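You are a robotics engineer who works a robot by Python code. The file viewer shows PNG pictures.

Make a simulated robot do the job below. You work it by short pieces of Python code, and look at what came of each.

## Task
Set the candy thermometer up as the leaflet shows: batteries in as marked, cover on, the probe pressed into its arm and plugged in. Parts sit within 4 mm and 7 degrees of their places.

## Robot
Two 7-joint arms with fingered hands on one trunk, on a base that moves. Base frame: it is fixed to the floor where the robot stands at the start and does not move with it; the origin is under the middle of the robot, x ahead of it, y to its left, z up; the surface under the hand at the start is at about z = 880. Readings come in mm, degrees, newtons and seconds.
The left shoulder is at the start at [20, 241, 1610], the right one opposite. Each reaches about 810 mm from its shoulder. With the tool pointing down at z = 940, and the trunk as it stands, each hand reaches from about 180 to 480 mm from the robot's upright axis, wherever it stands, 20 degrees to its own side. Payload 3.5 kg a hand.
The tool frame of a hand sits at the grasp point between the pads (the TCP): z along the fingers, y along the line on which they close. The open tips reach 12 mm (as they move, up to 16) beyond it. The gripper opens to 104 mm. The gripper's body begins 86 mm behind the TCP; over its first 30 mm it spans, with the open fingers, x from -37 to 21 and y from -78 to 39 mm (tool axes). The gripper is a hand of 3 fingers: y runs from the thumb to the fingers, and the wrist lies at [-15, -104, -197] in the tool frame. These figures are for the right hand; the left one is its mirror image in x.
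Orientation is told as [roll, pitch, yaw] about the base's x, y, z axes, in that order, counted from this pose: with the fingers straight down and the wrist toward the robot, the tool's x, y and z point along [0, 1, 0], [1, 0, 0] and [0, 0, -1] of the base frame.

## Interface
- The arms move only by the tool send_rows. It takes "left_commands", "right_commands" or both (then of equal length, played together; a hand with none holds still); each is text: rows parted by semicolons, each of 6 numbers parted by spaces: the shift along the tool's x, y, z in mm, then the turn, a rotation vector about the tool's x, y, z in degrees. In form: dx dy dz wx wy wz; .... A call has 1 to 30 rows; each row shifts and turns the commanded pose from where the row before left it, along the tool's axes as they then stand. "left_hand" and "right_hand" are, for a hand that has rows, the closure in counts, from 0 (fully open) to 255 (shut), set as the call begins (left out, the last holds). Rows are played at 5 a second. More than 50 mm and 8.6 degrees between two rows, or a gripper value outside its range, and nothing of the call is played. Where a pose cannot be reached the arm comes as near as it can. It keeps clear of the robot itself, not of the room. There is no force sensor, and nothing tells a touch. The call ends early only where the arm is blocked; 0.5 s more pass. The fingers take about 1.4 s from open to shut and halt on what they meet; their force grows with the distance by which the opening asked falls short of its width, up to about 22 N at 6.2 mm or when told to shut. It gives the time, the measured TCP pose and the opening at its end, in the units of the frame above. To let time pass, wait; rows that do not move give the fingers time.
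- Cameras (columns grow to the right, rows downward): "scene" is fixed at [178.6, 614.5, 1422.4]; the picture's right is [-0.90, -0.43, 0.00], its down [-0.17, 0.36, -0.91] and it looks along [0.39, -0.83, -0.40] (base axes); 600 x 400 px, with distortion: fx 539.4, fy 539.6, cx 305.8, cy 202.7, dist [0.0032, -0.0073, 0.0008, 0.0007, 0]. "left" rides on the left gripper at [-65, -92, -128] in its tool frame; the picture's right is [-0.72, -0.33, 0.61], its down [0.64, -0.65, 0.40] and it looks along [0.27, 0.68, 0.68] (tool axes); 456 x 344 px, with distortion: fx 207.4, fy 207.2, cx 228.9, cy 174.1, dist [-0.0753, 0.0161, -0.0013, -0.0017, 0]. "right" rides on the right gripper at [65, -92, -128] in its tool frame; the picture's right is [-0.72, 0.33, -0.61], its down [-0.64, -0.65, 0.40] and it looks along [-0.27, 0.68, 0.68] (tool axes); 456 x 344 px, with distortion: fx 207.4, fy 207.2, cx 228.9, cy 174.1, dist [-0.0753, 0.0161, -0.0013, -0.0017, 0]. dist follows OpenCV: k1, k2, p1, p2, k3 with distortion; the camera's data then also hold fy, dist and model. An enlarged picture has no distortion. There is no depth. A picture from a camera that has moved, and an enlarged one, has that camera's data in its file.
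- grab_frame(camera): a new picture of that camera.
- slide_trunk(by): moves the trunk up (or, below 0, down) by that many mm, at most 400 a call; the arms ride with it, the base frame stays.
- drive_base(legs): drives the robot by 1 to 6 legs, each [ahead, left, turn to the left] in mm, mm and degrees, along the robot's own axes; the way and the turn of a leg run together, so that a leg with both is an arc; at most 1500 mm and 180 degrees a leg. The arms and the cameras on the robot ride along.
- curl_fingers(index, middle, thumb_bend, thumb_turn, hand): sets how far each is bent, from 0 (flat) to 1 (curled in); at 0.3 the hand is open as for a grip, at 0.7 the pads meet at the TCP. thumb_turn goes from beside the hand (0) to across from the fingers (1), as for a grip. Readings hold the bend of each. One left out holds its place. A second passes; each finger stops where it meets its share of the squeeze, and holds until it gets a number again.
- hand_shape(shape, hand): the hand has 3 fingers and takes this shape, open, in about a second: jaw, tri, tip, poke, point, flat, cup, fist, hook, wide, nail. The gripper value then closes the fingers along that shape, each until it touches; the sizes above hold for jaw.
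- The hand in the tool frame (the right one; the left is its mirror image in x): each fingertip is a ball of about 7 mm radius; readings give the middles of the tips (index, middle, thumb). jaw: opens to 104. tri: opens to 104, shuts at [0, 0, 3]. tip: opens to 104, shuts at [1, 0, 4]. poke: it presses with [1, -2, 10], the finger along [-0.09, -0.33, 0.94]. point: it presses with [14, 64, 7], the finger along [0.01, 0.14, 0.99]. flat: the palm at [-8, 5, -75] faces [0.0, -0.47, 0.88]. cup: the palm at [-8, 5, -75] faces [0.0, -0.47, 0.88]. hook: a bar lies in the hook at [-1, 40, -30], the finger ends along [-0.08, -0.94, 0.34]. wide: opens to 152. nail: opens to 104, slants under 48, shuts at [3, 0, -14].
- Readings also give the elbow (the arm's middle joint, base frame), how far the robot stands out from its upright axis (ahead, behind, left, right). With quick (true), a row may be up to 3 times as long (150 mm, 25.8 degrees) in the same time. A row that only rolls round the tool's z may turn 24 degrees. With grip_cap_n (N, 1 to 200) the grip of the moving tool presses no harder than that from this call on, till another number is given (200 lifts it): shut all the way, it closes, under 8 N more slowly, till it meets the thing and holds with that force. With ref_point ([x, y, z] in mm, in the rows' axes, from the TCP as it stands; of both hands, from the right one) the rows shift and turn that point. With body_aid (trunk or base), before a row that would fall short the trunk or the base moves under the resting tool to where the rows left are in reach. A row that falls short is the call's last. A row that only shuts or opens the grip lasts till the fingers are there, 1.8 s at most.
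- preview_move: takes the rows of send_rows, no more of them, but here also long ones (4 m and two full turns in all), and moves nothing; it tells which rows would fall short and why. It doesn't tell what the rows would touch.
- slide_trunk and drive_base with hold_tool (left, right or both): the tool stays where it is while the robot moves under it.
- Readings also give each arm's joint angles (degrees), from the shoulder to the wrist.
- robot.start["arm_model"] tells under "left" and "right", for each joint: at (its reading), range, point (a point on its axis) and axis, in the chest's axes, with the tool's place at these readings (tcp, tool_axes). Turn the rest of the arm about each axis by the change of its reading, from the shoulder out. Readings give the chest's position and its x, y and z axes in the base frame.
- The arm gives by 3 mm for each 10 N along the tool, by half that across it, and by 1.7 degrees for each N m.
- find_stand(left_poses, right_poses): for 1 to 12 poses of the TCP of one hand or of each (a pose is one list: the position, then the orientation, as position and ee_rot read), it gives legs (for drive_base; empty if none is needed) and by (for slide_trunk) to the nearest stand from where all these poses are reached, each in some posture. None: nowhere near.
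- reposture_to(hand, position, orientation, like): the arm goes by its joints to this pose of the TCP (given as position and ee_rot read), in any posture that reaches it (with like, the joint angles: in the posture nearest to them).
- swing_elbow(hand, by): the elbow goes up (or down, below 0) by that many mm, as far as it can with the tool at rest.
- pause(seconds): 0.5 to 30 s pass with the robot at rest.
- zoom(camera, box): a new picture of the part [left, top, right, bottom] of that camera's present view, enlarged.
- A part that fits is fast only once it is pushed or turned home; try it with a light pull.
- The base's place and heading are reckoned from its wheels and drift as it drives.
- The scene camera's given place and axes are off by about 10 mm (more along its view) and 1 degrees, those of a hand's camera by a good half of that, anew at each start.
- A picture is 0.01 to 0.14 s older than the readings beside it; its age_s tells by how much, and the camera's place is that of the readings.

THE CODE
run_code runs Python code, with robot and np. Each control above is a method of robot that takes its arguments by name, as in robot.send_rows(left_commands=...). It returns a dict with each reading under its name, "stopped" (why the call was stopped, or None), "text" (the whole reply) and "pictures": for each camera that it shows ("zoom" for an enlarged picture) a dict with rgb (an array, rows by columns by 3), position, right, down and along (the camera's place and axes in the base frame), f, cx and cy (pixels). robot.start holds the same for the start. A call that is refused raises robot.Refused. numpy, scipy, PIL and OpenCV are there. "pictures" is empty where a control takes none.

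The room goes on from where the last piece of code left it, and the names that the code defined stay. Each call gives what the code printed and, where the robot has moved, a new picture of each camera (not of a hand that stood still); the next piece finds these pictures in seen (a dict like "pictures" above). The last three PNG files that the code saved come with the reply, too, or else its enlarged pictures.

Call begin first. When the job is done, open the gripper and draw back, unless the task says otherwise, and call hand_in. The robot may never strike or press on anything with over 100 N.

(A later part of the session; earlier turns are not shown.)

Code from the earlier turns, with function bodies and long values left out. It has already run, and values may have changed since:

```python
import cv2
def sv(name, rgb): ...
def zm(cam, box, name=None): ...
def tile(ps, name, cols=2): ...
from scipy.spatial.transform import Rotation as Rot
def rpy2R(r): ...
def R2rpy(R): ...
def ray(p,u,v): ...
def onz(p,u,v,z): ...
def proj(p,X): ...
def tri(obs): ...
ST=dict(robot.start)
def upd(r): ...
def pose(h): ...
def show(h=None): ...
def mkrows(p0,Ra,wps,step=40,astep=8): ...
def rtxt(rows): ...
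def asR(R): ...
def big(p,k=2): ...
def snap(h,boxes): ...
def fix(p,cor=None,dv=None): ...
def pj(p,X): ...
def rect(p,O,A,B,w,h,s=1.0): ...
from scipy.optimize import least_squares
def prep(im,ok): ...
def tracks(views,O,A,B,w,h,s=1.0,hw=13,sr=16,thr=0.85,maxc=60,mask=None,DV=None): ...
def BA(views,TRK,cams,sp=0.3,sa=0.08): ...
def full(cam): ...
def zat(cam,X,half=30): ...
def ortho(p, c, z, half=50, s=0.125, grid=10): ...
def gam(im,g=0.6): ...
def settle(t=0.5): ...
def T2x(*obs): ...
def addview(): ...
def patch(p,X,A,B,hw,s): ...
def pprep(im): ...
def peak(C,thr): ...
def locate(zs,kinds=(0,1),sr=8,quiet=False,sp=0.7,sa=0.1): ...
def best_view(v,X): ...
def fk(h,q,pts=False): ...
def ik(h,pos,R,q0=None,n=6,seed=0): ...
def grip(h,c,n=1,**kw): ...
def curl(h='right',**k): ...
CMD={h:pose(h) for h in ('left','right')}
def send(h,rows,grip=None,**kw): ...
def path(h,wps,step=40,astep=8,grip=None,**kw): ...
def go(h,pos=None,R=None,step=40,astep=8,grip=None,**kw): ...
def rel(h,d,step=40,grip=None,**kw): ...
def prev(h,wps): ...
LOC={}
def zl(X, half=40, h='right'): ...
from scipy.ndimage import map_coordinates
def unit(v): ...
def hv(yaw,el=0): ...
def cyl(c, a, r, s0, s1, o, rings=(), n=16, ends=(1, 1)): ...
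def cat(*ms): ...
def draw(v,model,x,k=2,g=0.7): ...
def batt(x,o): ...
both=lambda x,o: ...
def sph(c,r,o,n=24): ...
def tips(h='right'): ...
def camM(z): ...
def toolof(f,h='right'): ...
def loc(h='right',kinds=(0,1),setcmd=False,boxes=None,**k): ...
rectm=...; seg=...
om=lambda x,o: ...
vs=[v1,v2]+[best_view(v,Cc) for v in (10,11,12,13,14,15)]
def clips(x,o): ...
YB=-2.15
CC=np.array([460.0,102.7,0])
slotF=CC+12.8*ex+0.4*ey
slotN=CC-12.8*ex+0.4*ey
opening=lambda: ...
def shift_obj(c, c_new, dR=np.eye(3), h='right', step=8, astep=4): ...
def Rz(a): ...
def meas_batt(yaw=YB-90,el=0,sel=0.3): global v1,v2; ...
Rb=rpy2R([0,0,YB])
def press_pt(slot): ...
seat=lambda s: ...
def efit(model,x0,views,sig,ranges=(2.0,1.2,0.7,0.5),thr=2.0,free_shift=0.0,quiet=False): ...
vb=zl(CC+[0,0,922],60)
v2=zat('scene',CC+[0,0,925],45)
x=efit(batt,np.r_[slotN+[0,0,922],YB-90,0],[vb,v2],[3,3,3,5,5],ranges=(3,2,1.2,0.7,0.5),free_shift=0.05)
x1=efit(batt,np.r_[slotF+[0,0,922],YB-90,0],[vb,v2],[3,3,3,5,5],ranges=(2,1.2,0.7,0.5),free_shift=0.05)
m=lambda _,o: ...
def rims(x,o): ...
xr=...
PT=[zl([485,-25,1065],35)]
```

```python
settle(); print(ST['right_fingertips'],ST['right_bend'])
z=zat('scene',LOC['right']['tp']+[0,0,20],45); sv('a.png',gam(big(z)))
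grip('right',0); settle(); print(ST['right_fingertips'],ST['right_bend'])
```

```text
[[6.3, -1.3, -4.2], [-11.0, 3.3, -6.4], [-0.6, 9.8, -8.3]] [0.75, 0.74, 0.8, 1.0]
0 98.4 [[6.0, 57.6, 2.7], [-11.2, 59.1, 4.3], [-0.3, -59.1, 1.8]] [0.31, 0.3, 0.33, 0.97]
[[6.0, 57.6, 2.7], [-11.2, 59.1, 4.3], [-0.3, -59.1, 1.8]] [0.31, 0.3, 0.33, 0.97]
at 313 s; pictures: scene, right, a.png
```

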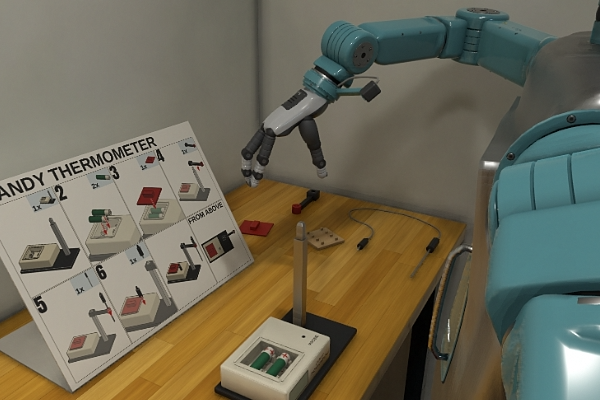

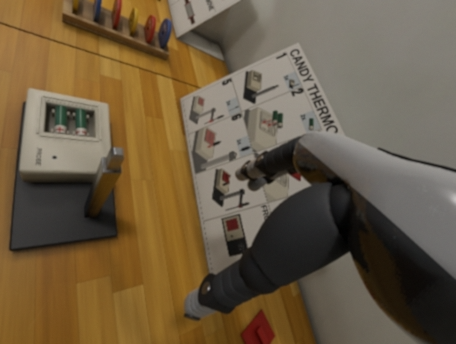

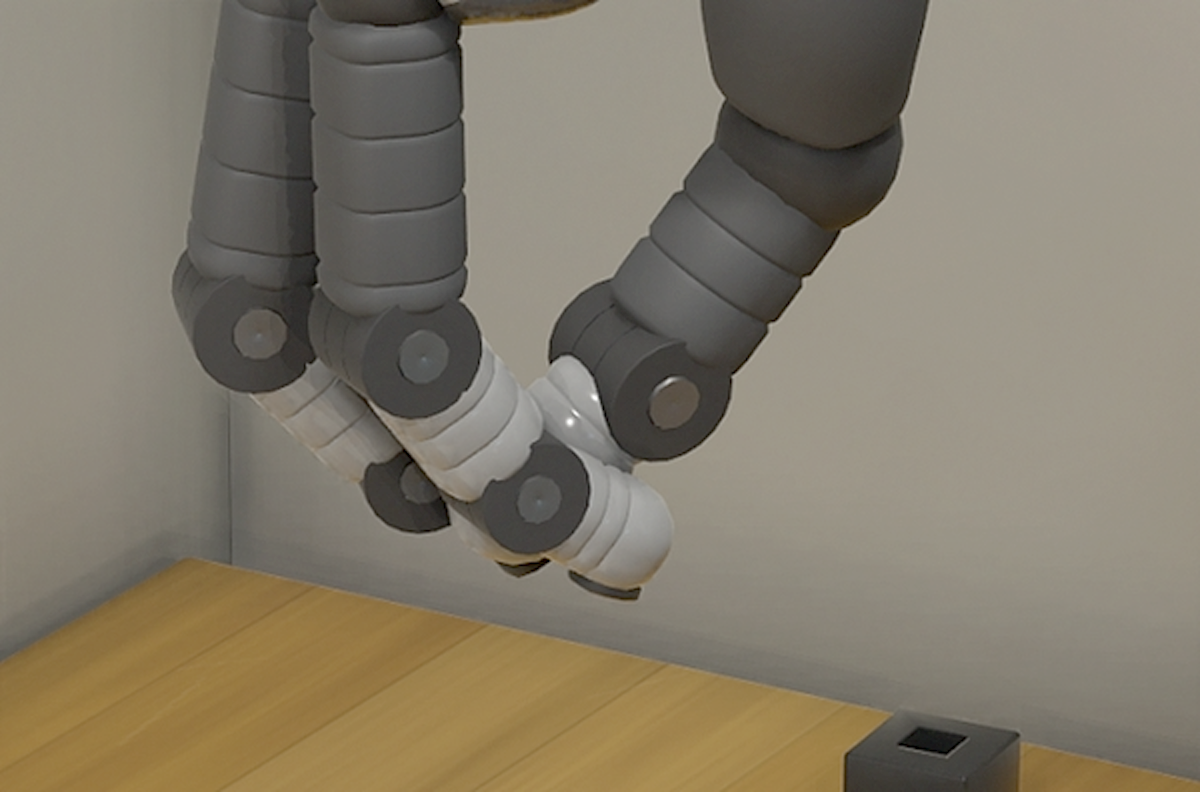

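```python
def frus(c,R,a0,b0,z0,a1,b1,z1,o,n=6,bottom=True,top=True):
    c=np.array(c,float); sg=[(1,1),(1,-1),(-1,-1),(-1,1)]
    Lo=[c+R@[s*a0/2,t*b0/2,z0] for s,t in sg]; Hi=[c+R@[s*a1/2,t*b1/2,z1] for s,t in sg]; mid=(np.mean(Lo,0)+np.mean(Hi,0))/2
    def front(p,q,r):
        nn=np.cross(q-p,r-p); nn=nn*np.sign(nn@(p-mid)); return nn@(o-p)>0
    fs=[front(Lo[i],Lo[(i+1)%4],Hi[i]) for i in range(4)]; ft=front(*Hi[:3]); fb=front(*Lo[:3]); out=[]
    def add(a,b,v):
        P,T,V=seg(a,b,n); out.append((P,T,V&bool(v)))
    for i in range(4):
        j=(i+1)%4
        add(Hi[i],Hi[j],top and(fs[i] or ft)); add(Lo[i],Lo[j],bottom and(fs[i] or fb)); add(Lo[j],Hi[j],fs[i] or fs[j])
    return cat(*out)
def post(x,o):
    c=[x[0],x[1],0]; R=Rz(x[2]); zs,zc,zt,wp,wg,wt=x[3:9]
    return cat(frus(c,R,wp,wp,zs-25,wp,wp,zs,o,bottom=False),frus(c,R,wg,wg,zs,wg,wg,zc,o,top=False),frus(c,R,wg,wg,zc,wt,wt,zt,o))
def T1x(*obs): 
    X,e=tri(obs); return X.round(1),e
print(T1x((PT[0],262,207),(PT[1],848-600,174),(PT[2],214,543-396),(PT[3],947-600,468-396)))
print(T1x((PT[0],119,238),(PT[1],728-600,190),(PT[2],109,583-396),(PT[3],966-600,691-396)))
print(T1x((PT[0],195,220),(PT[1],803-600,158),(PT[2],164,522-396),(PT[3],961-600,519-396)))
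```

```text
(array([ 480.4,  -28.6, 1077.3]), [0.62, 0.16, 0.27, 0.32])
(array([ 473.2,  -21.2, 1050.7]), [0.19, 0.23, 0.26, 0.21])
(array([ 475.6,  -23.7, 1073.3]), [0.06, 0.22, 0.14, 0.13])
at 313 s; pictures: none, as the robot has not moved
```

```python
xp=efit(post,[480.3,-28.7,-2.15,1050.7,1073.3,1077.4,14.6,9.6,5.6],PT,[1,1,1,1,1,1,1,1,1],ranges=(0.8,0.5,0.3),thr=1.0,free_shift=0.1)
tile([draw(p,post,xp,k=1) for p in PT],'b.png')
grip('right',150)
wp=[([560,-230,1060],[0,0,20]),([660,-330,1000],[0,0,0]),([745,-380,990],[0,0,0])]
if prev('right',wp):
    path('right',wp[:2],step=30); settle(); loc(); CV=[zl([735,-315,890],60)]; AV=[zl([700,-475,890],90)]
    go('right',*wp[2]); settle(); loc(); CV.append(zl([735,-315,890],70)); show('right')
    CV.append(zat('scene',[735,-315,890],30)); AV.append(zat('scene',[700,-475,890],30))
    tile([gam(p['rgb']) for p in CV+AV[1:]],'a.png')
```

```text
fit [ 480.23  -28.56   -2.2  1051.5  1073.46 1077.51   15.38   10.01    6.38] n [134, 136, 133, 114] med mm 0.05 sd [0.05 0.06 0.11 0.1  0.09 0.09 0.03 0.02 0.03] 
150 41.9 [[5.7, 27.2, 4.2], [-10.9, 28.4, 4.4], [1.1, -28.2, 3.5]] [0.55, 0.54, 0.54, 1.0]
8 every row is in reach
loc [ 659.75 -330.05  999.42] [-0.16  0.27 -0.02] dv [0.18 0.12 0.78] true-cmd [-0.25 -0.05 -0.58] [-0.16  0.27 -0.02]
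loc [ 745.69 -381.37  985.83] [-0.08  0.17 -0.45] dv [ 0.24  0.66 -1.65] true-cmd [ 0.69 -1.37 -4.17] [-0.08  0.18 -0.45]
right [746.0, -382.6, 988.7] [-0.2, 0.4, 0.1] w 43.6 q [87.2, 46.1, -98.0, 50.2, 90.5, -40.2, 6.4] el [371.3, -387.2, 1247.3]
at 321 s; pictures: scene, right, b.png, a.png
```

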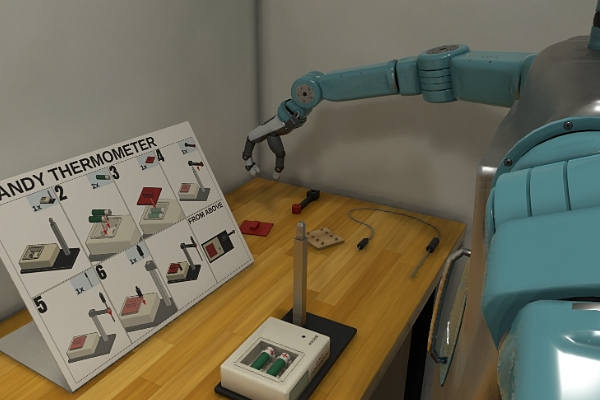

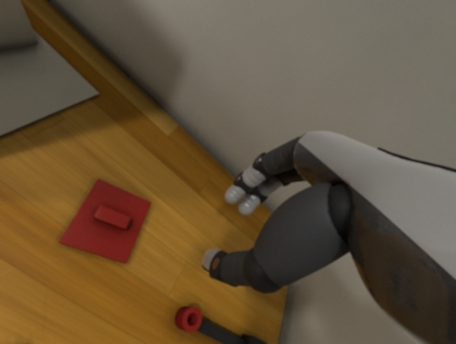

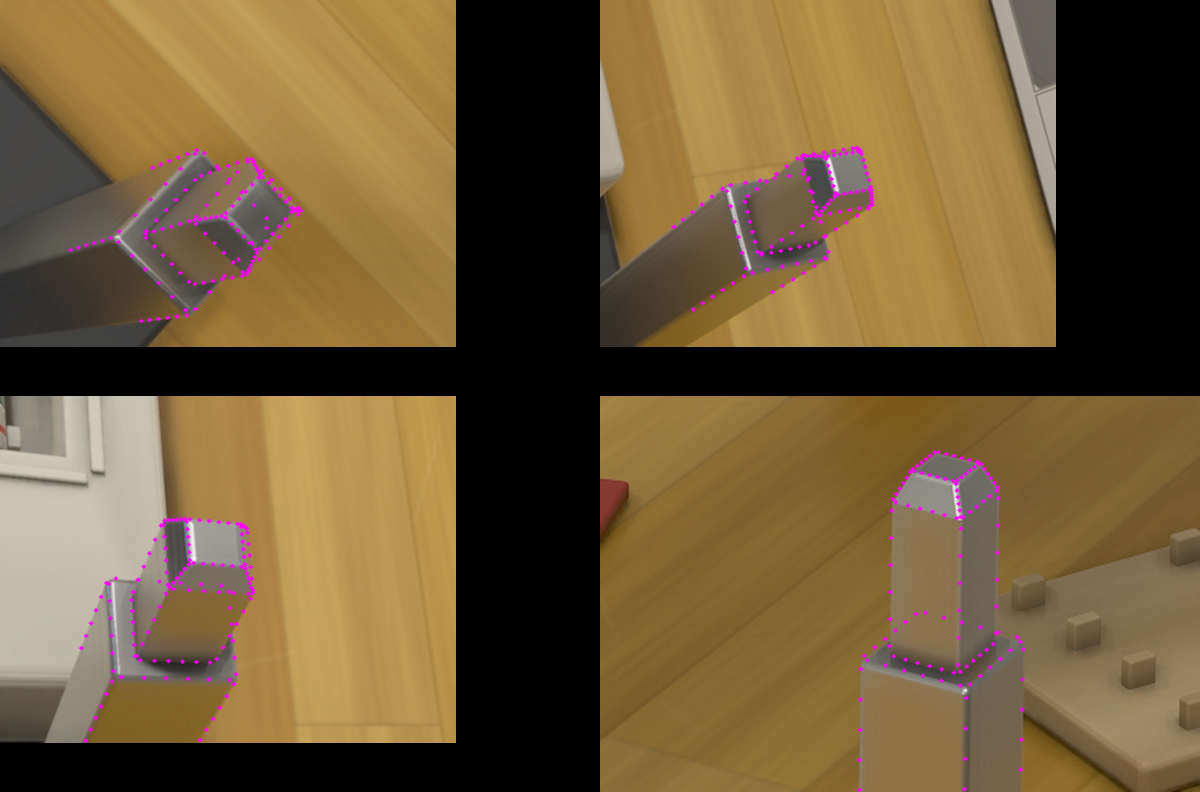

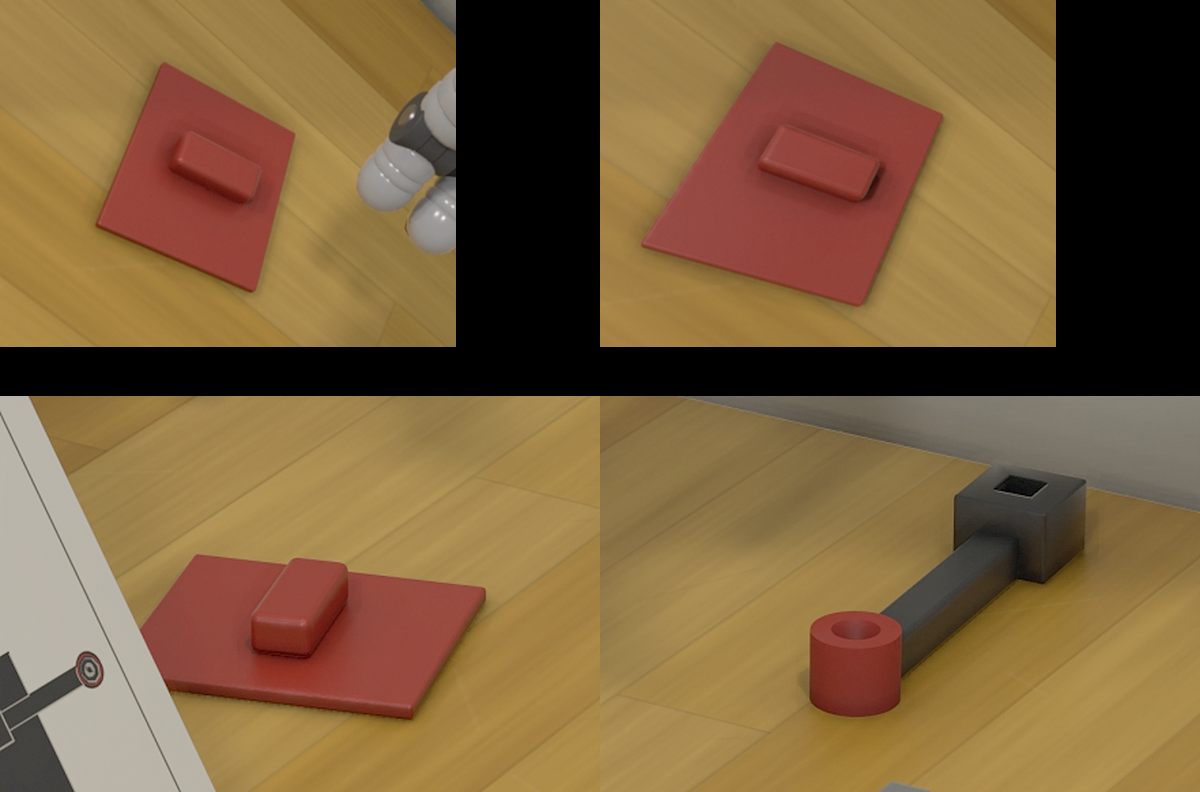

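```python
print(T1x((CV[0],294,133),(CV[1],943-600,116),(CV[2],196,555-396)))
print(T1x((CV[0],255,289),(CV[1],862-600,304),(CV[2],486,588-396)))
print(T1x((CV[0],97,223),(CV[1],642-600,244),(CV[2],412,709-396)))
print(T1x((CV[0],163,63),(CV[1],776-600,42)))
print(T1x((CV[0],218,161),(CV[1],822-600,160),(CV[2],302,588-396)))
```

```text
(array([ 772.9, -331.5,  884.5]), [0.63, 0.88, 0.26])
(array([ 706.1, -347.6,  885. ]), [0.55, 0.25, 0.62])
(array([ 691.7, -288.9,  884.1]), [0.25, 0.28, 0.53])
(array([ 759.2, -272.7,  883.6]), [0.09, 0.09])
(array([ 731.8, -309.2,  895.5]), [0.76, 0.4, 0.6])
at 321 s; pictures: none, as the robot has not moved
```

```python
def Rxyz(r,p,y): return Rot.from_euler('xyz',[r,p,y],degrees=True).as_matrix()
CD=[69.5,61,3,13,30,10]
def cover(x,o):
    a,b,t,ka,kb,kh=x[6:12] if len(x)>6 else CD
    R=Rxyz(x[4],x[5],x[3])
    kn=frus(x[:3],R,ka,kb,0,ka-1,kb-1,kh-0.5,o,n=4)
    return cat(frus(x[:3],R,a,b,-t,a,b,0,o,n=10),kn)
xv=efit(cover,[732.4,-310.2,885,13.5,0,0]+CD,CV,[2,2,2,2,.1,.1,2,2,1,2,2,2],ranges=(2,1.2,0.8,0.5),thr=1.0,free_shift=0.3)
tile([draw(p,cover,xv,k=1) for p in CV],'a.png')
```

```text
fit [ 733.23 -310.4   883.35   13.71   -0.16   -0.11   69.72   61.34    3.1
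   13.57   32.41   10.38] n [123, 104, 105] med mm 0.12 sd [0.14 0.17 0.24 0.04 0.06 0.06 0.07 0.08 0.07 0.07 0.07 0.07] ('shift', array([ 0.18, -0.17, -0.69,  0.17,  0.63, -0.75]))
at 321 s; pictures: a.png
```

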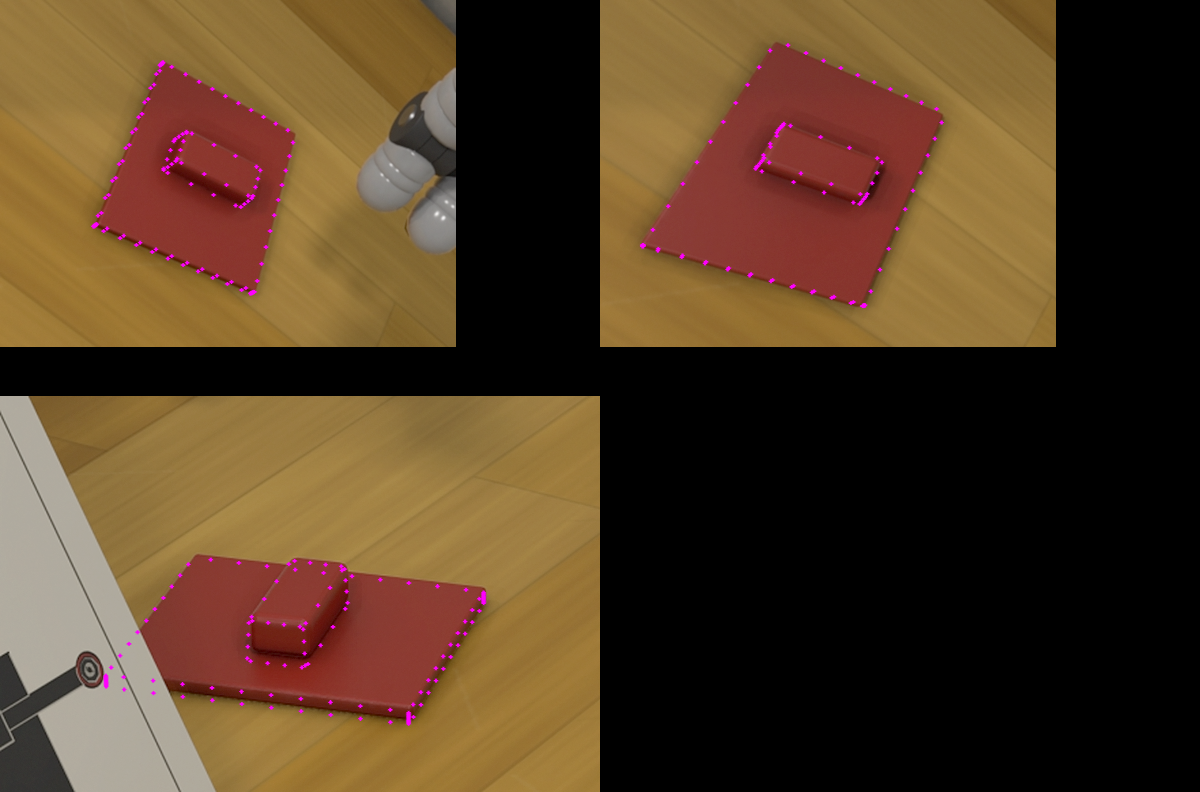

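```python
CD=[69.6,61.2,3,13,31,10.3]
grip('right',182)
Rc=rpy2R([0,0,13.7]); cv0=np.array([732.8,-310.3,884.5]); gC=cv0-Rc@[-2.5,1.2,0]
go('right',gC+[0,0,60],Rc,step=25); go('right',gC+[0,0,28],Rc,step=10); settle(); loc()
v1=zl(cv0+[0,0,10],65); v2=zat('scene',cv0+[0,0,15],35)
xv=efit(cover,np.r_[cv0,13.7,0,0],[v1,v2],[2,2,1,2,.1,.1],ranges=(2,1.2,0.8,0.5),thr=1.0,free_shift=0.3)
m=lambda _,o: cat(tips()(0,o),cover(xv,o)); sv('a.png',draw(v1,m,0)); sv('b.png',draw(v2,m,0))
print(LOC['right']['tR'].T@(xv[:3]-LOC['right']['tp']))
```

```text
182 31.6 [[6.5, 21.5, 4.2], [-10.6, 22.3, 4.4], [-0.6, -21.6, 2.1]] [0.59, 0.59, 0.58, 1.0]
loc [ 729.86 -309.02  912.13] [-0.1  -0.3  13.43] dv [-0.73 -0.49 -1.48] true-cmd [-1.18 -0.86 -0.37] [-0.02 -0.31 -0.27]
fit [ 732.32 -309.98  884.51   13.57   -0.21   -0.07] n [99, 107] med mm 0.1 sd [0.13 0.22 0.22 0.05 0.06 0.06] ('shift', array([ 0.44,  0.16,  0.13, -0.21]))
[-1.46  2.03 27.64]
at 326 s; pictures: scene, right, a.png, b.png
```

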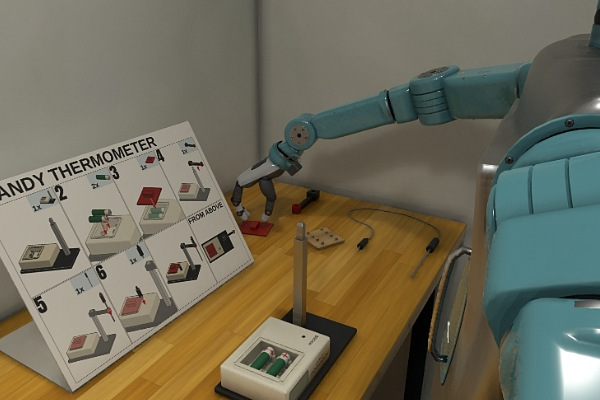

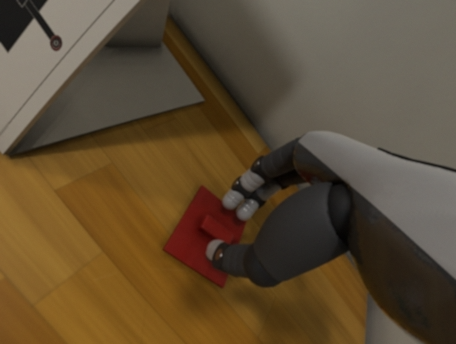

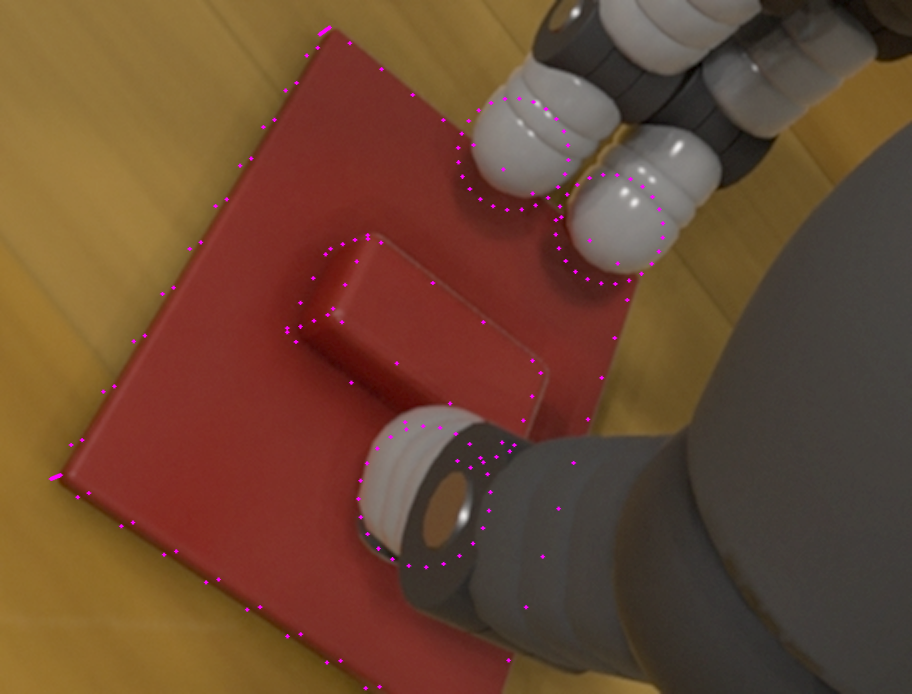

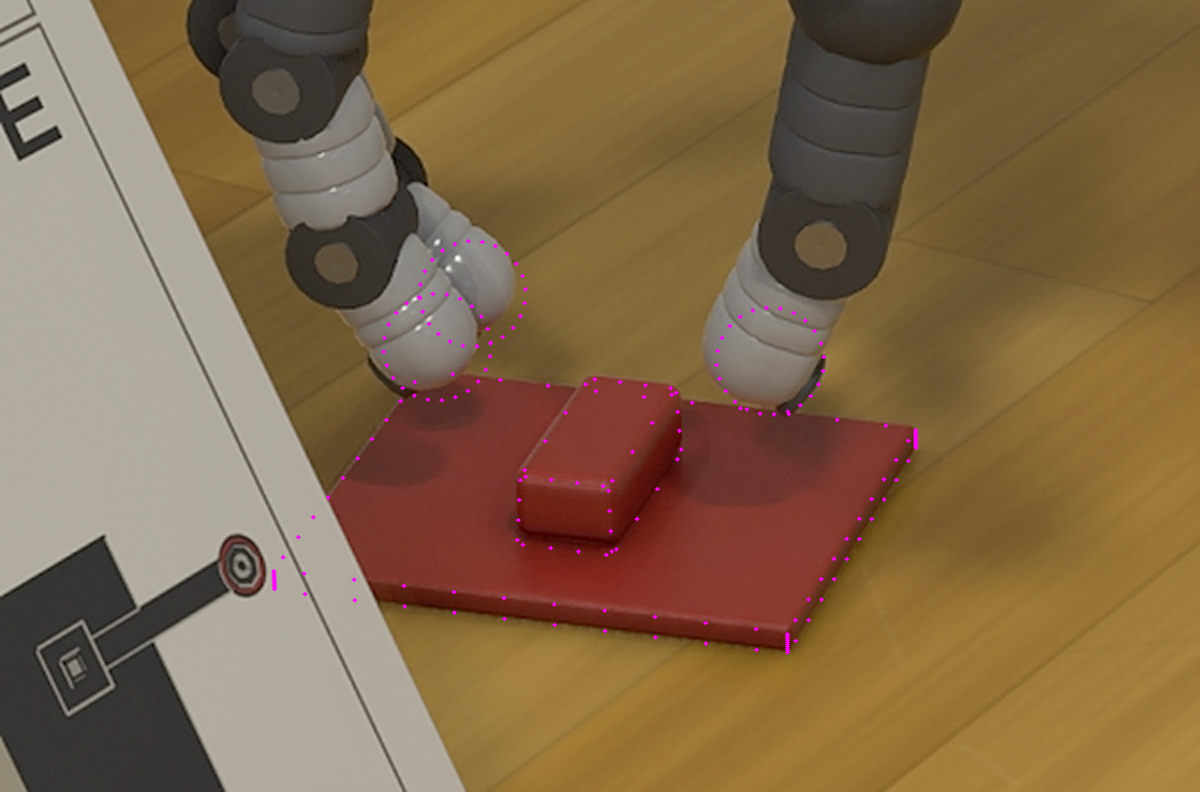

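```python
def relt(h,d,step=40,**k): return rel(h,CMD[h][1]@np.array(d,float),step,**k)
relt('right',[1.0,0.7,12],step=6); relt('right',[0,0,5.2],step=2); settle(); loc()
grip('right',255,grip_cap_n=10); settle(); print(ST['right_gripper_width'],ST['right_fingertips'])
rel('right',[0,0,12],step=4); rel('right',[-10,0,30],step=10); settle(); loc(); print(ST['right_gripper_width'],ST['right_fingertips'])
inc=np.array([-2.5,1.3,10.5])
def meas_cover(yaw):
    global v1,v2
    tp,tR=LOC['right']['tp'],LOC['right']['tR']; c=tp+tR@inc
    v1=zl(c,75); v2=zat('scene',c,45)
    x=efit(cover,np.r_[c,yaw,0,0],[v1,v2],[3,3,3,4,4,4],ranges=(3,2,1.2,0.8,0.5),thr=1.0,free_shift=0.15)
    print('in hand',tR.T@(x[:3]-tp)); return x
xv=meas_cover(13.6); sv('a.png',draw(v1,cover,xv)); sv('b.png',draw(v2,cover,xv))
```

```text
loc [ 731.28 -308.76  896.33] [ 0.1   0.13 13.42] dv [ 1.14 -0.02 -0.13] true-cmd [-0.2  -1.75  1.03] [ 0.06  0.15 -0.28]
255 8.3 [[6.1, 5.9, 4.8], [-11.0, 6.9, 3.9], [1.1, -20.9, 3.5]] [0.69, 0.7, 0.61, 1.0]
7.1 [[5.5, 5.5, 4.0], [-11.0, 6.9, 3.9], [0.4, -19.2, 3.0]]
loc [ 720.62 -308.25  936.32] [ 0.02  0.33 13.46] dv [ 0.02  0.   -0.02] true-cmd [-0.87 -1.23 -0.98] [-0.06  0.32 -0.24]
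4.9 [[5.8, 4.6, 5.0], [-12.7, 5.5, 3.8], [0.3, -17.6, 2.5]]
fit [ 721.   -309.53  925.59   14.28   -2.36    5.04] n [73, 86] med mm 0.19 sd [0.14 0.15 0.16 0.06 0.08 0.1 ] ('shift', array([ 0.01,  0.07, -0.11,  0.03]))
in hand [-1.33  0.14 10.73]
at 334 s; pictures: scene, right, a.png, b.png
```

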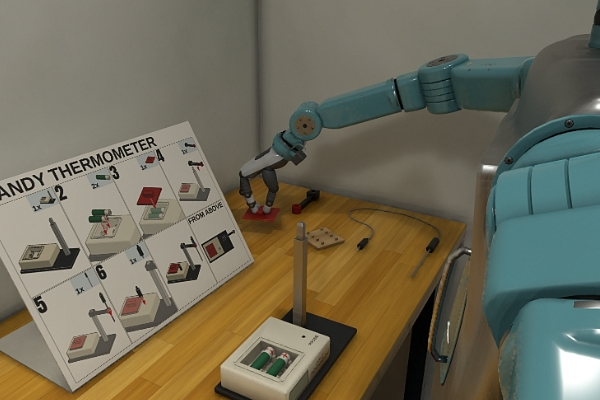

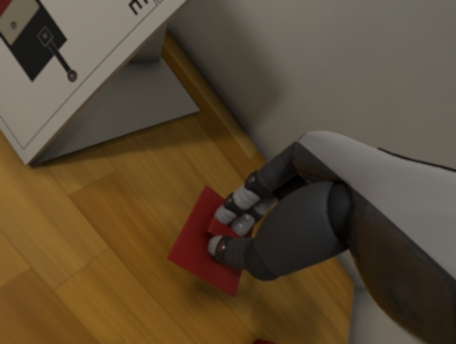

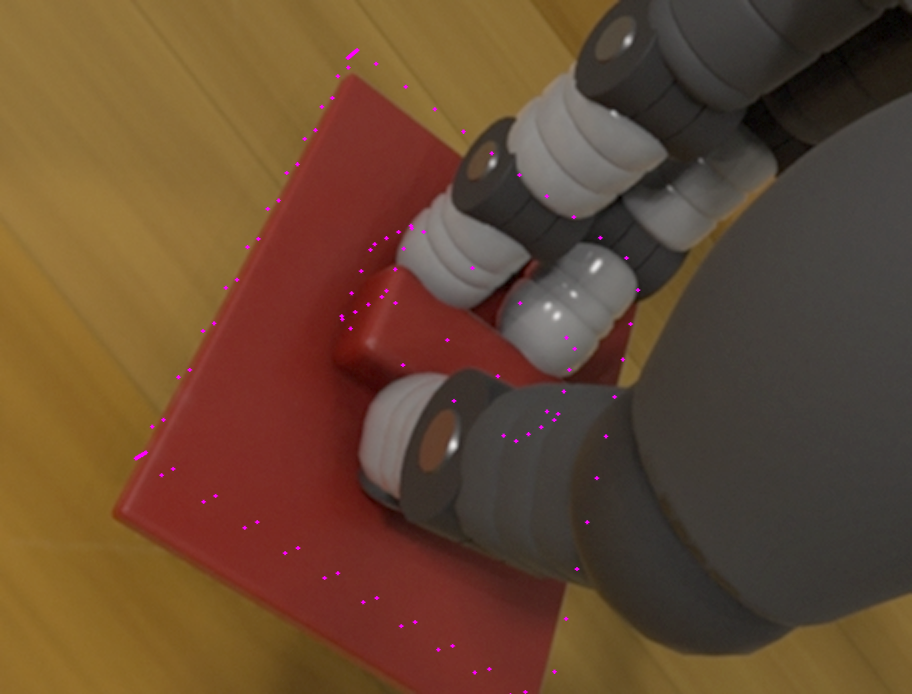

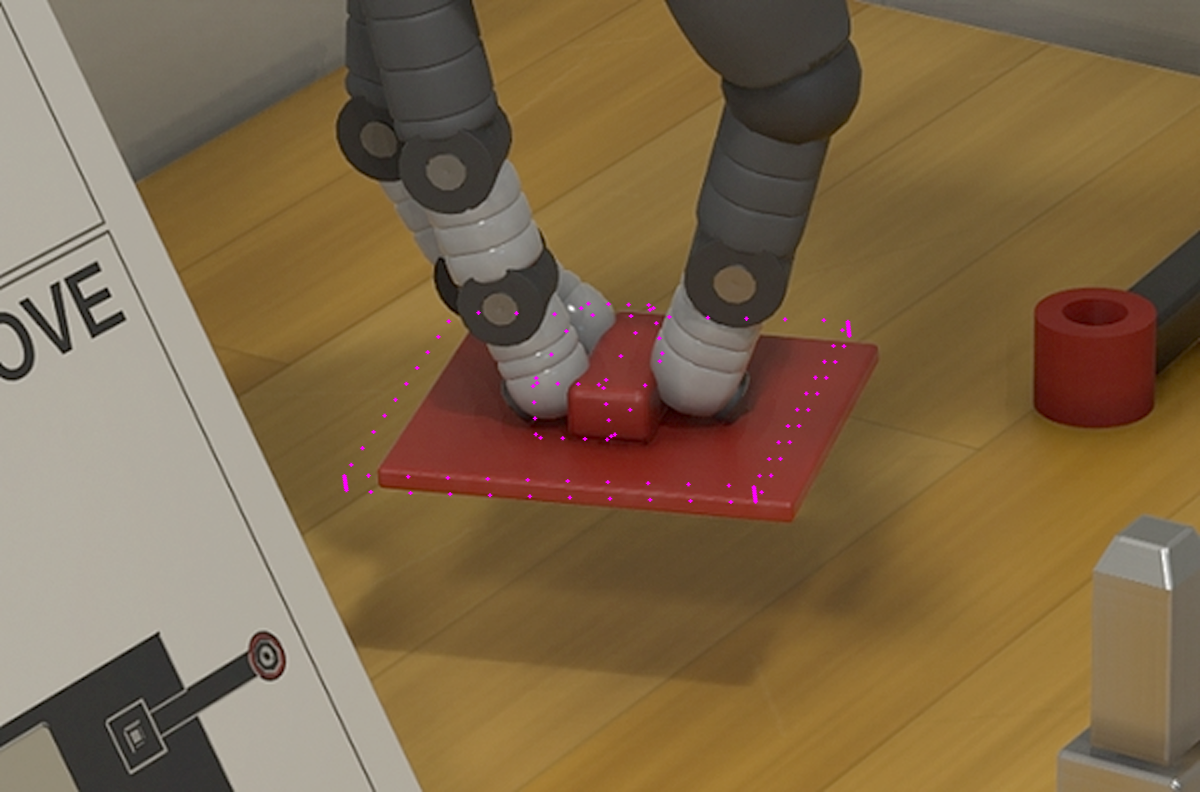

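```python
inc=np.array([-2.5,-5.5,10.8])
for i in range(2):
    xv=meas_cover(12.5); print(ST['right_gripper_width'],ST['right_fingertips']); settle(2.0); loc()
sv('a.png',draw(v1,cover,xv)); sv('b.png',draw(v2,cover,xv))
```

```text
fit [ 716.12 -311.51  924.09   15.21   -1.77    0.86] n [102, 121] med mm 0.16 sd [0.1  0.14 0.14 0.05 0.07 0.07] ('shift', array([ 0.26, -0.02,  0.15,  0.07]))
in hand [-2.13 -5.07 12.25]
4.9 [[5.8, 4.6, 5.0], [-12.7, 5.5, 3.8], [0.3, -17.6, 2.5]]
loc [ 720.64 -308.28  936.34] [ 0.02  0.32 13.46] dv [ 0.03 -0.03 -0.  ] true-cmd [-0.85 -1.26 -0.96] [-0.06  0.32 -0.24]
fit [ 716.37 -311.63  923.95   15.45   -1.81    0.82] n [99, 122] med mm 0.16 sd [0.1  0.14 0.14 0.05 0.07 0.07] ('shift', array([ 0.21, -0.08,  0.26, -0.02]))
in hand [-2.27 -4.87 12.42]
4.9 [[5.8, 4.6, 5.0], [-12.7, 5.5, 3.8], [0.3, -17.6, 2.5]]
loc [ 720.68 -308.27  936.35] [ 0.02  0.33 13.48] dv [ 0.06 -0.05  0.01] true-cmd [-0.81 -1.25 -0.95] [-0.06  0.32 -0.22]
at 339 s; pictures: scene, a.png, b.png
```

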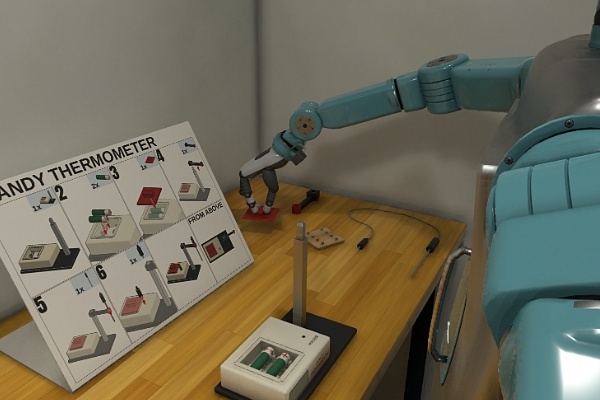

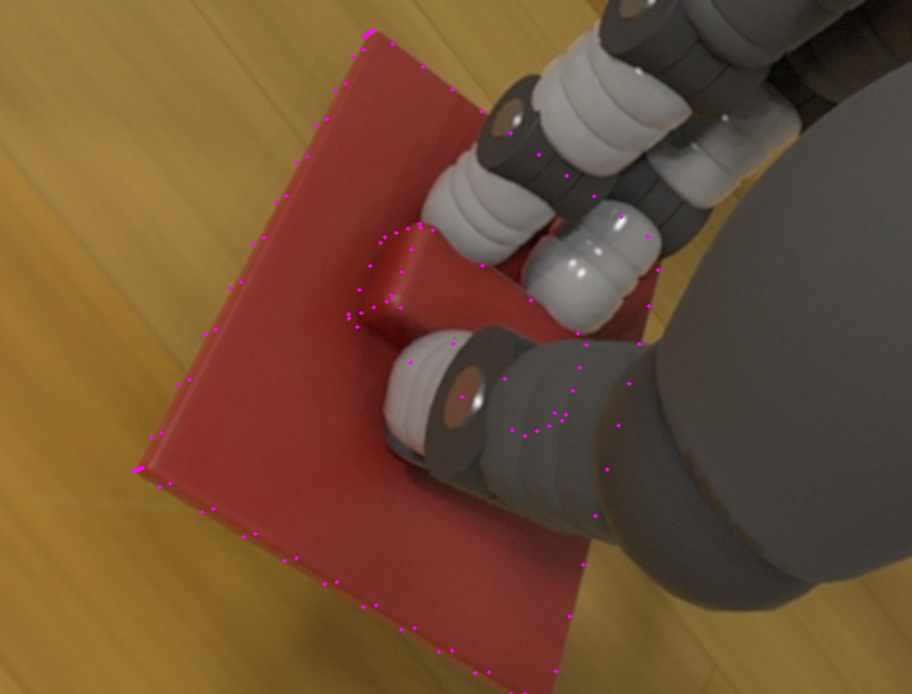

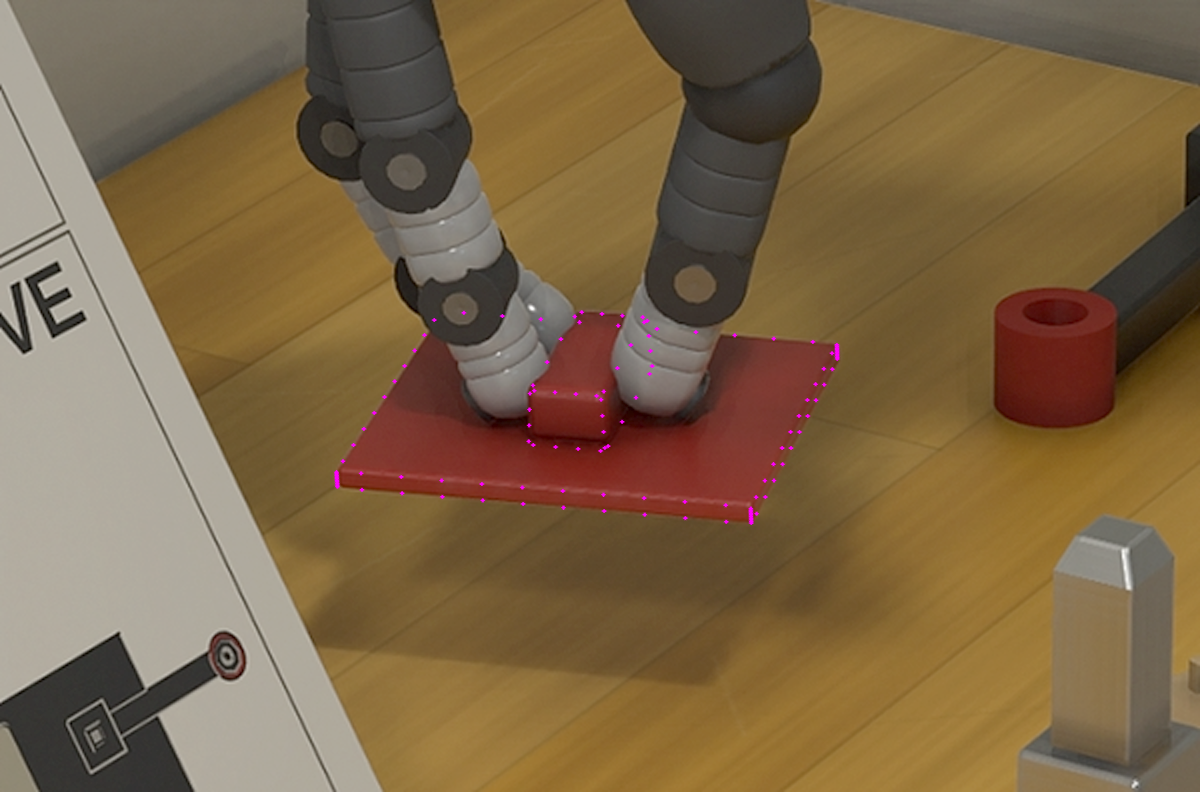

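```python
inc=np.array([-2.2,-5.0,12.3]); Rp=rpy2R([0,0,YB-1.8]); CT=np.array([460.1,102.6,0])
wp=[([640,-300,1000],[0,0,10]),([540,-220,1100],[0,0,5]),([520,-130,1140],[0,0,0]),([500,85,1140],[0,0,0]),(CT+[10,0,1050]-Rp@inc,Rp),(CT+[0,0,958]-Rp@inc,Rp)]
if prev('right',wp):
    path('right',wp,step=20,astep=5); settle(); loc(); show('right')
    xv=meas_cover(YB); m=lambda _,o: cat(cover(xv,o),rims(xr,o)); print(xv[:3]-CT)
    sv('a.png',draw(v1,m,0)); sv('b.png',draw(v2,m,0))
```

```text
15 every row is in reach
loc [463.94 103.35 968.98] [-0.21 -0.03 -3.78] dv [1.   0.94 0.3 ] true-cmd [-1.3  -1.1  -1.32] [-0.21 -0.02  0.17]
right [463.9, 103.0, 967.4] [-0.3, 0.0, -3.9] w 4.8 q [90.4, -1.1, -110.9, 110.1, 46.8, -91.1, 122.5] el [437.8, -154.6, 1258.1]
fit [458.75 101.79 956.82  -2.09  -1.14   1.29] n [92, 116] med mm 0.14 sd [0.1  0.13 0.15 0.05 0.09 0.09] ('shift', array([-0.07,  0.01,  0.07, -0.16]))
in hand [-1.85 -5.09 12.16]
[ -1.35  -0.81 956.82]
at 349 s; pictures: scene, right, a.png, b.png
```

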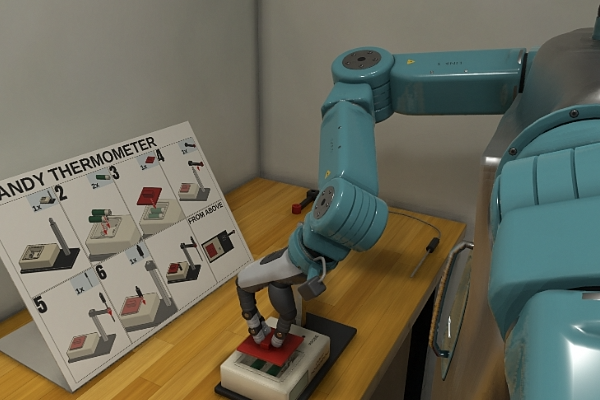

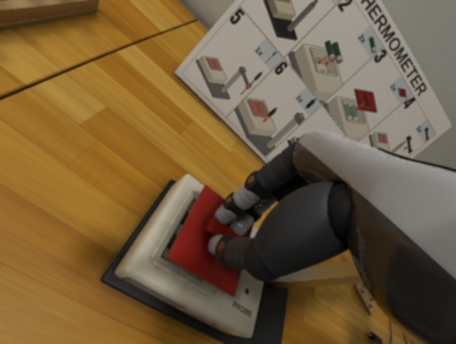

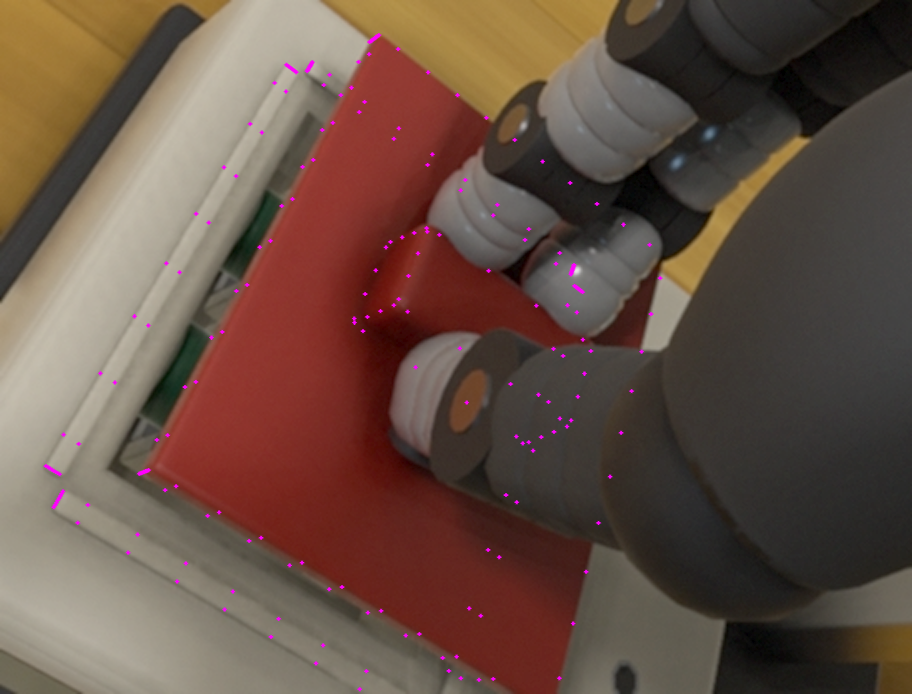

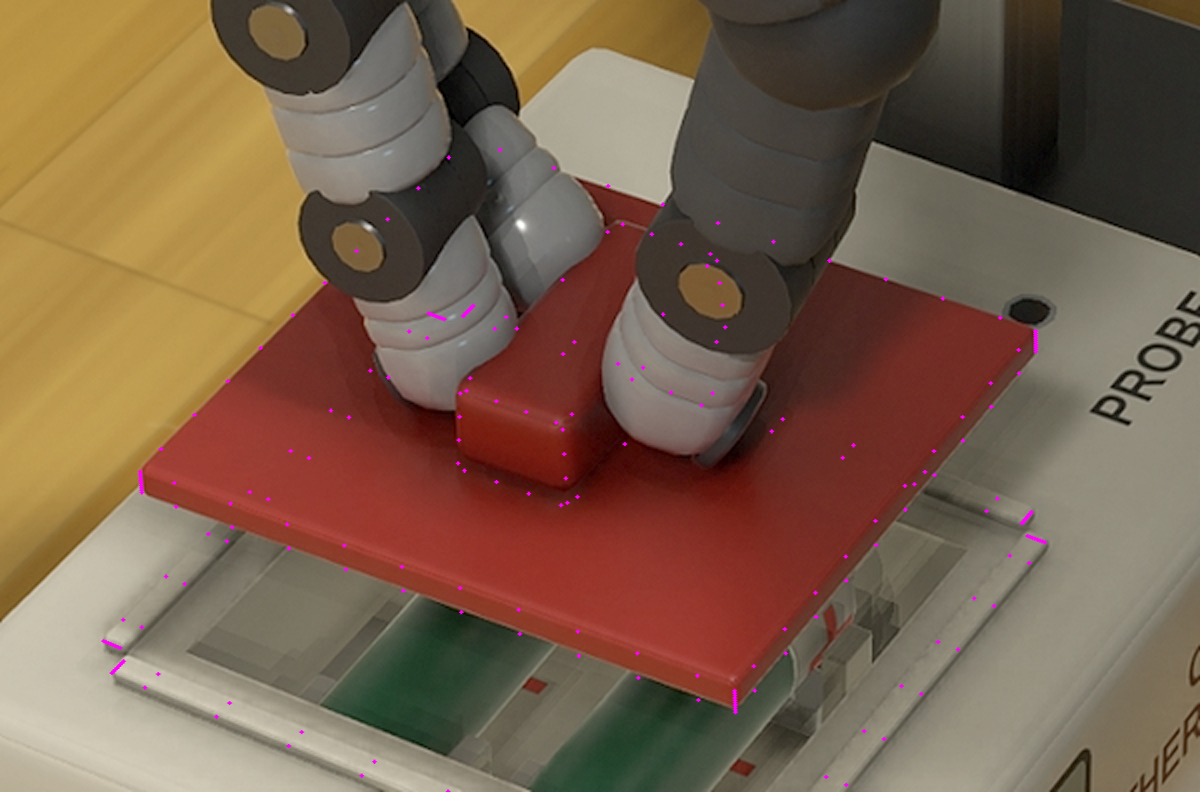

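```python
def corr_cover(x): return Rxyz(0,0,YB)@Rxyz(x[4],x[5],x[3]).T
shift_obj(xv[:3],CT+[0,0,944],corr_cover(xv),step=6); settle(); loc(); xv=meas_cover(YB); print('err',xv[:3]-CT)
shift_obj(xv[:3],CT+[0,0,938.5],np.eye(3),step=3); settle(); loc(); xv=meas_cover(YB); print('err',xv[:3]-CT)
m=lambda _,o: cat(cover(xv,o),rims(xr,o)); sv('a.png',draw(v1,m,0)); sv('b.png',draw(v2,m,0))
```

```text
loc [464.66 104.09 956.65] [ 0.81 -1.12 -3.84] dv [ 0.02  0.44 -0.76] true-cmd [-1.65 -0.93 -0.97] [-0.36  0.15  0.19]
fit [460.51 101.45 943.16  -1.78  -3.3   -3.22] n [92, 99] med mm 0.16 sd [0.1  0.14 0.16 0.05 0.12 0.11] ('shift', array([-0.16, -0.13,  0.27, -0.17]))
in hand [-3.1  -4.23 13.37]
err [  0.41  -1.15 943.16]
loc [464.33 104.92 952.11] [ 0.81 -1.11 -3.83] dv [-1.    0.86 -0.39] true-cmd [-1.57 -1.26 -0.85] [-0.36  0.16  0.2 ]
fit [460.01 102.9  939.22  -3.45  -5.45  -2.87] n [99, 105] med mm 0.13 sd [0.1  0.13 0.16 0.05 0.11 0.12] ('shift', array([-0.28, -0.26,  0.38, -0.18]))
in hand [-2.48 -4.43 12.78]
err [ -0.09   0.3  939.22]
at 353 s; pictures: scene, right, a.png, b.png
```

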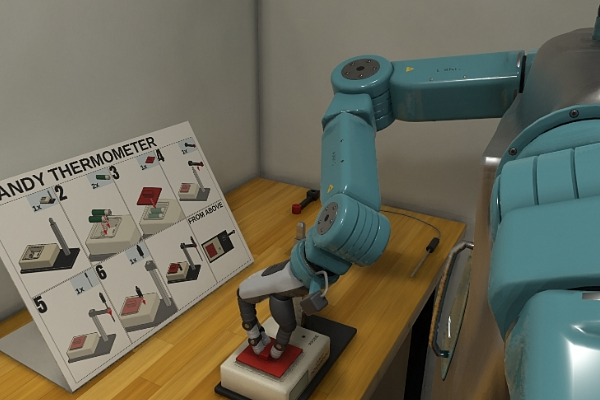

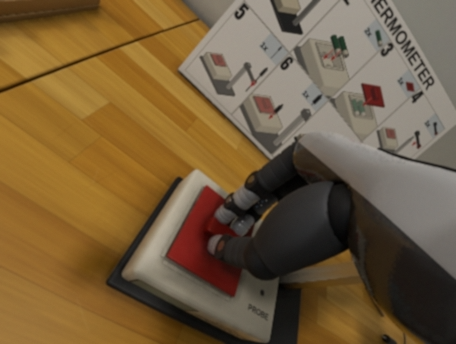

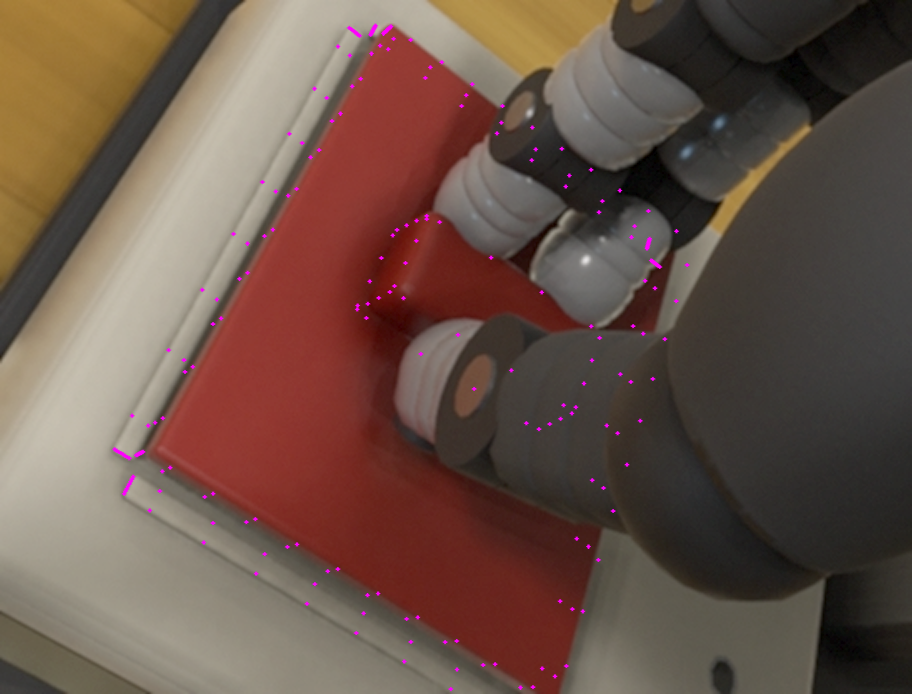

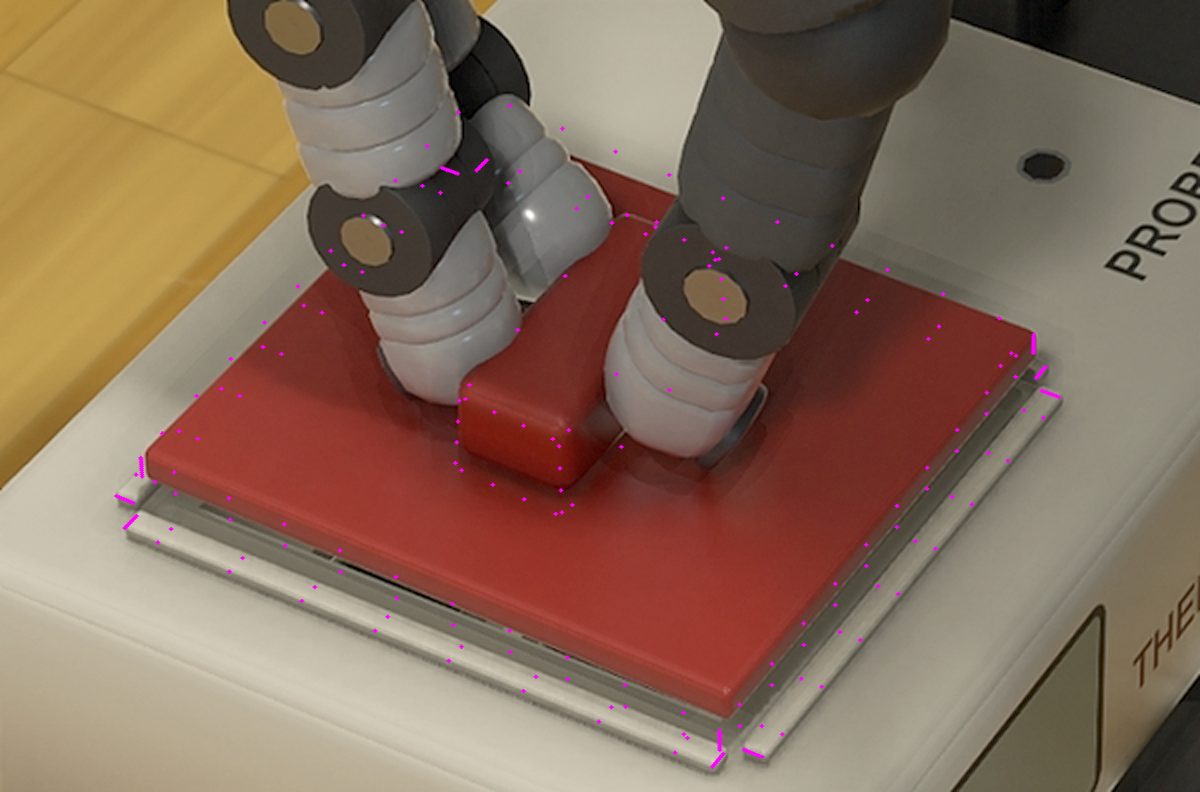

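```python
def redview(v):
    a=np.asarray(v['rgb']).astype(float); r=(a[...,0]-np.maximum(a[...,1],a[...,2]))/(a[...,0]+12)
    r=np.clip((r-0.25)/0.3,0,1); g=(255*r**(1/0.6)).astype(np.uint8)
    return dict(v,rgb=np.stack([g]*3,-1))
def meas_cover(yaw,c=None):
    global v1,v2
    tp,tR=LOC['right']['tp'],LOC['right']['tR']; c=tp+tR@inc if c is None else c
    v1=zl(c,75); v2=zat('scene',c,45)
    x=efit(cover,np.r_[c,yaw,0,0],[redview(v1),redview(v2)],[3,3,3,4,4,4],ranges=(2,1.2,0.8,0.5),thr=15,free_shift=0.1)
    print('in hand',tR.T@(x[:3]-tp)); return x
xv=meas_cover(YB); print('err',xv[:3]-CT)
m=lambda _,o: cover(xv,o); sv('a.png',draw(v1,m,0)); sv('b.png',draw(v2,m,0))
```

```text
fit [460.19 102.32 938.87  -2.32  -0.93  -0.57] n [58, 79] med mm 0.1 sd [0.08 0.11 0.13 0.05 0.1  0.11] 
in hand [-3.05 -4.21 13.12]
err [  0.09  -0.28 938.87]
at 353 s; pictures: a.png, b.png
```

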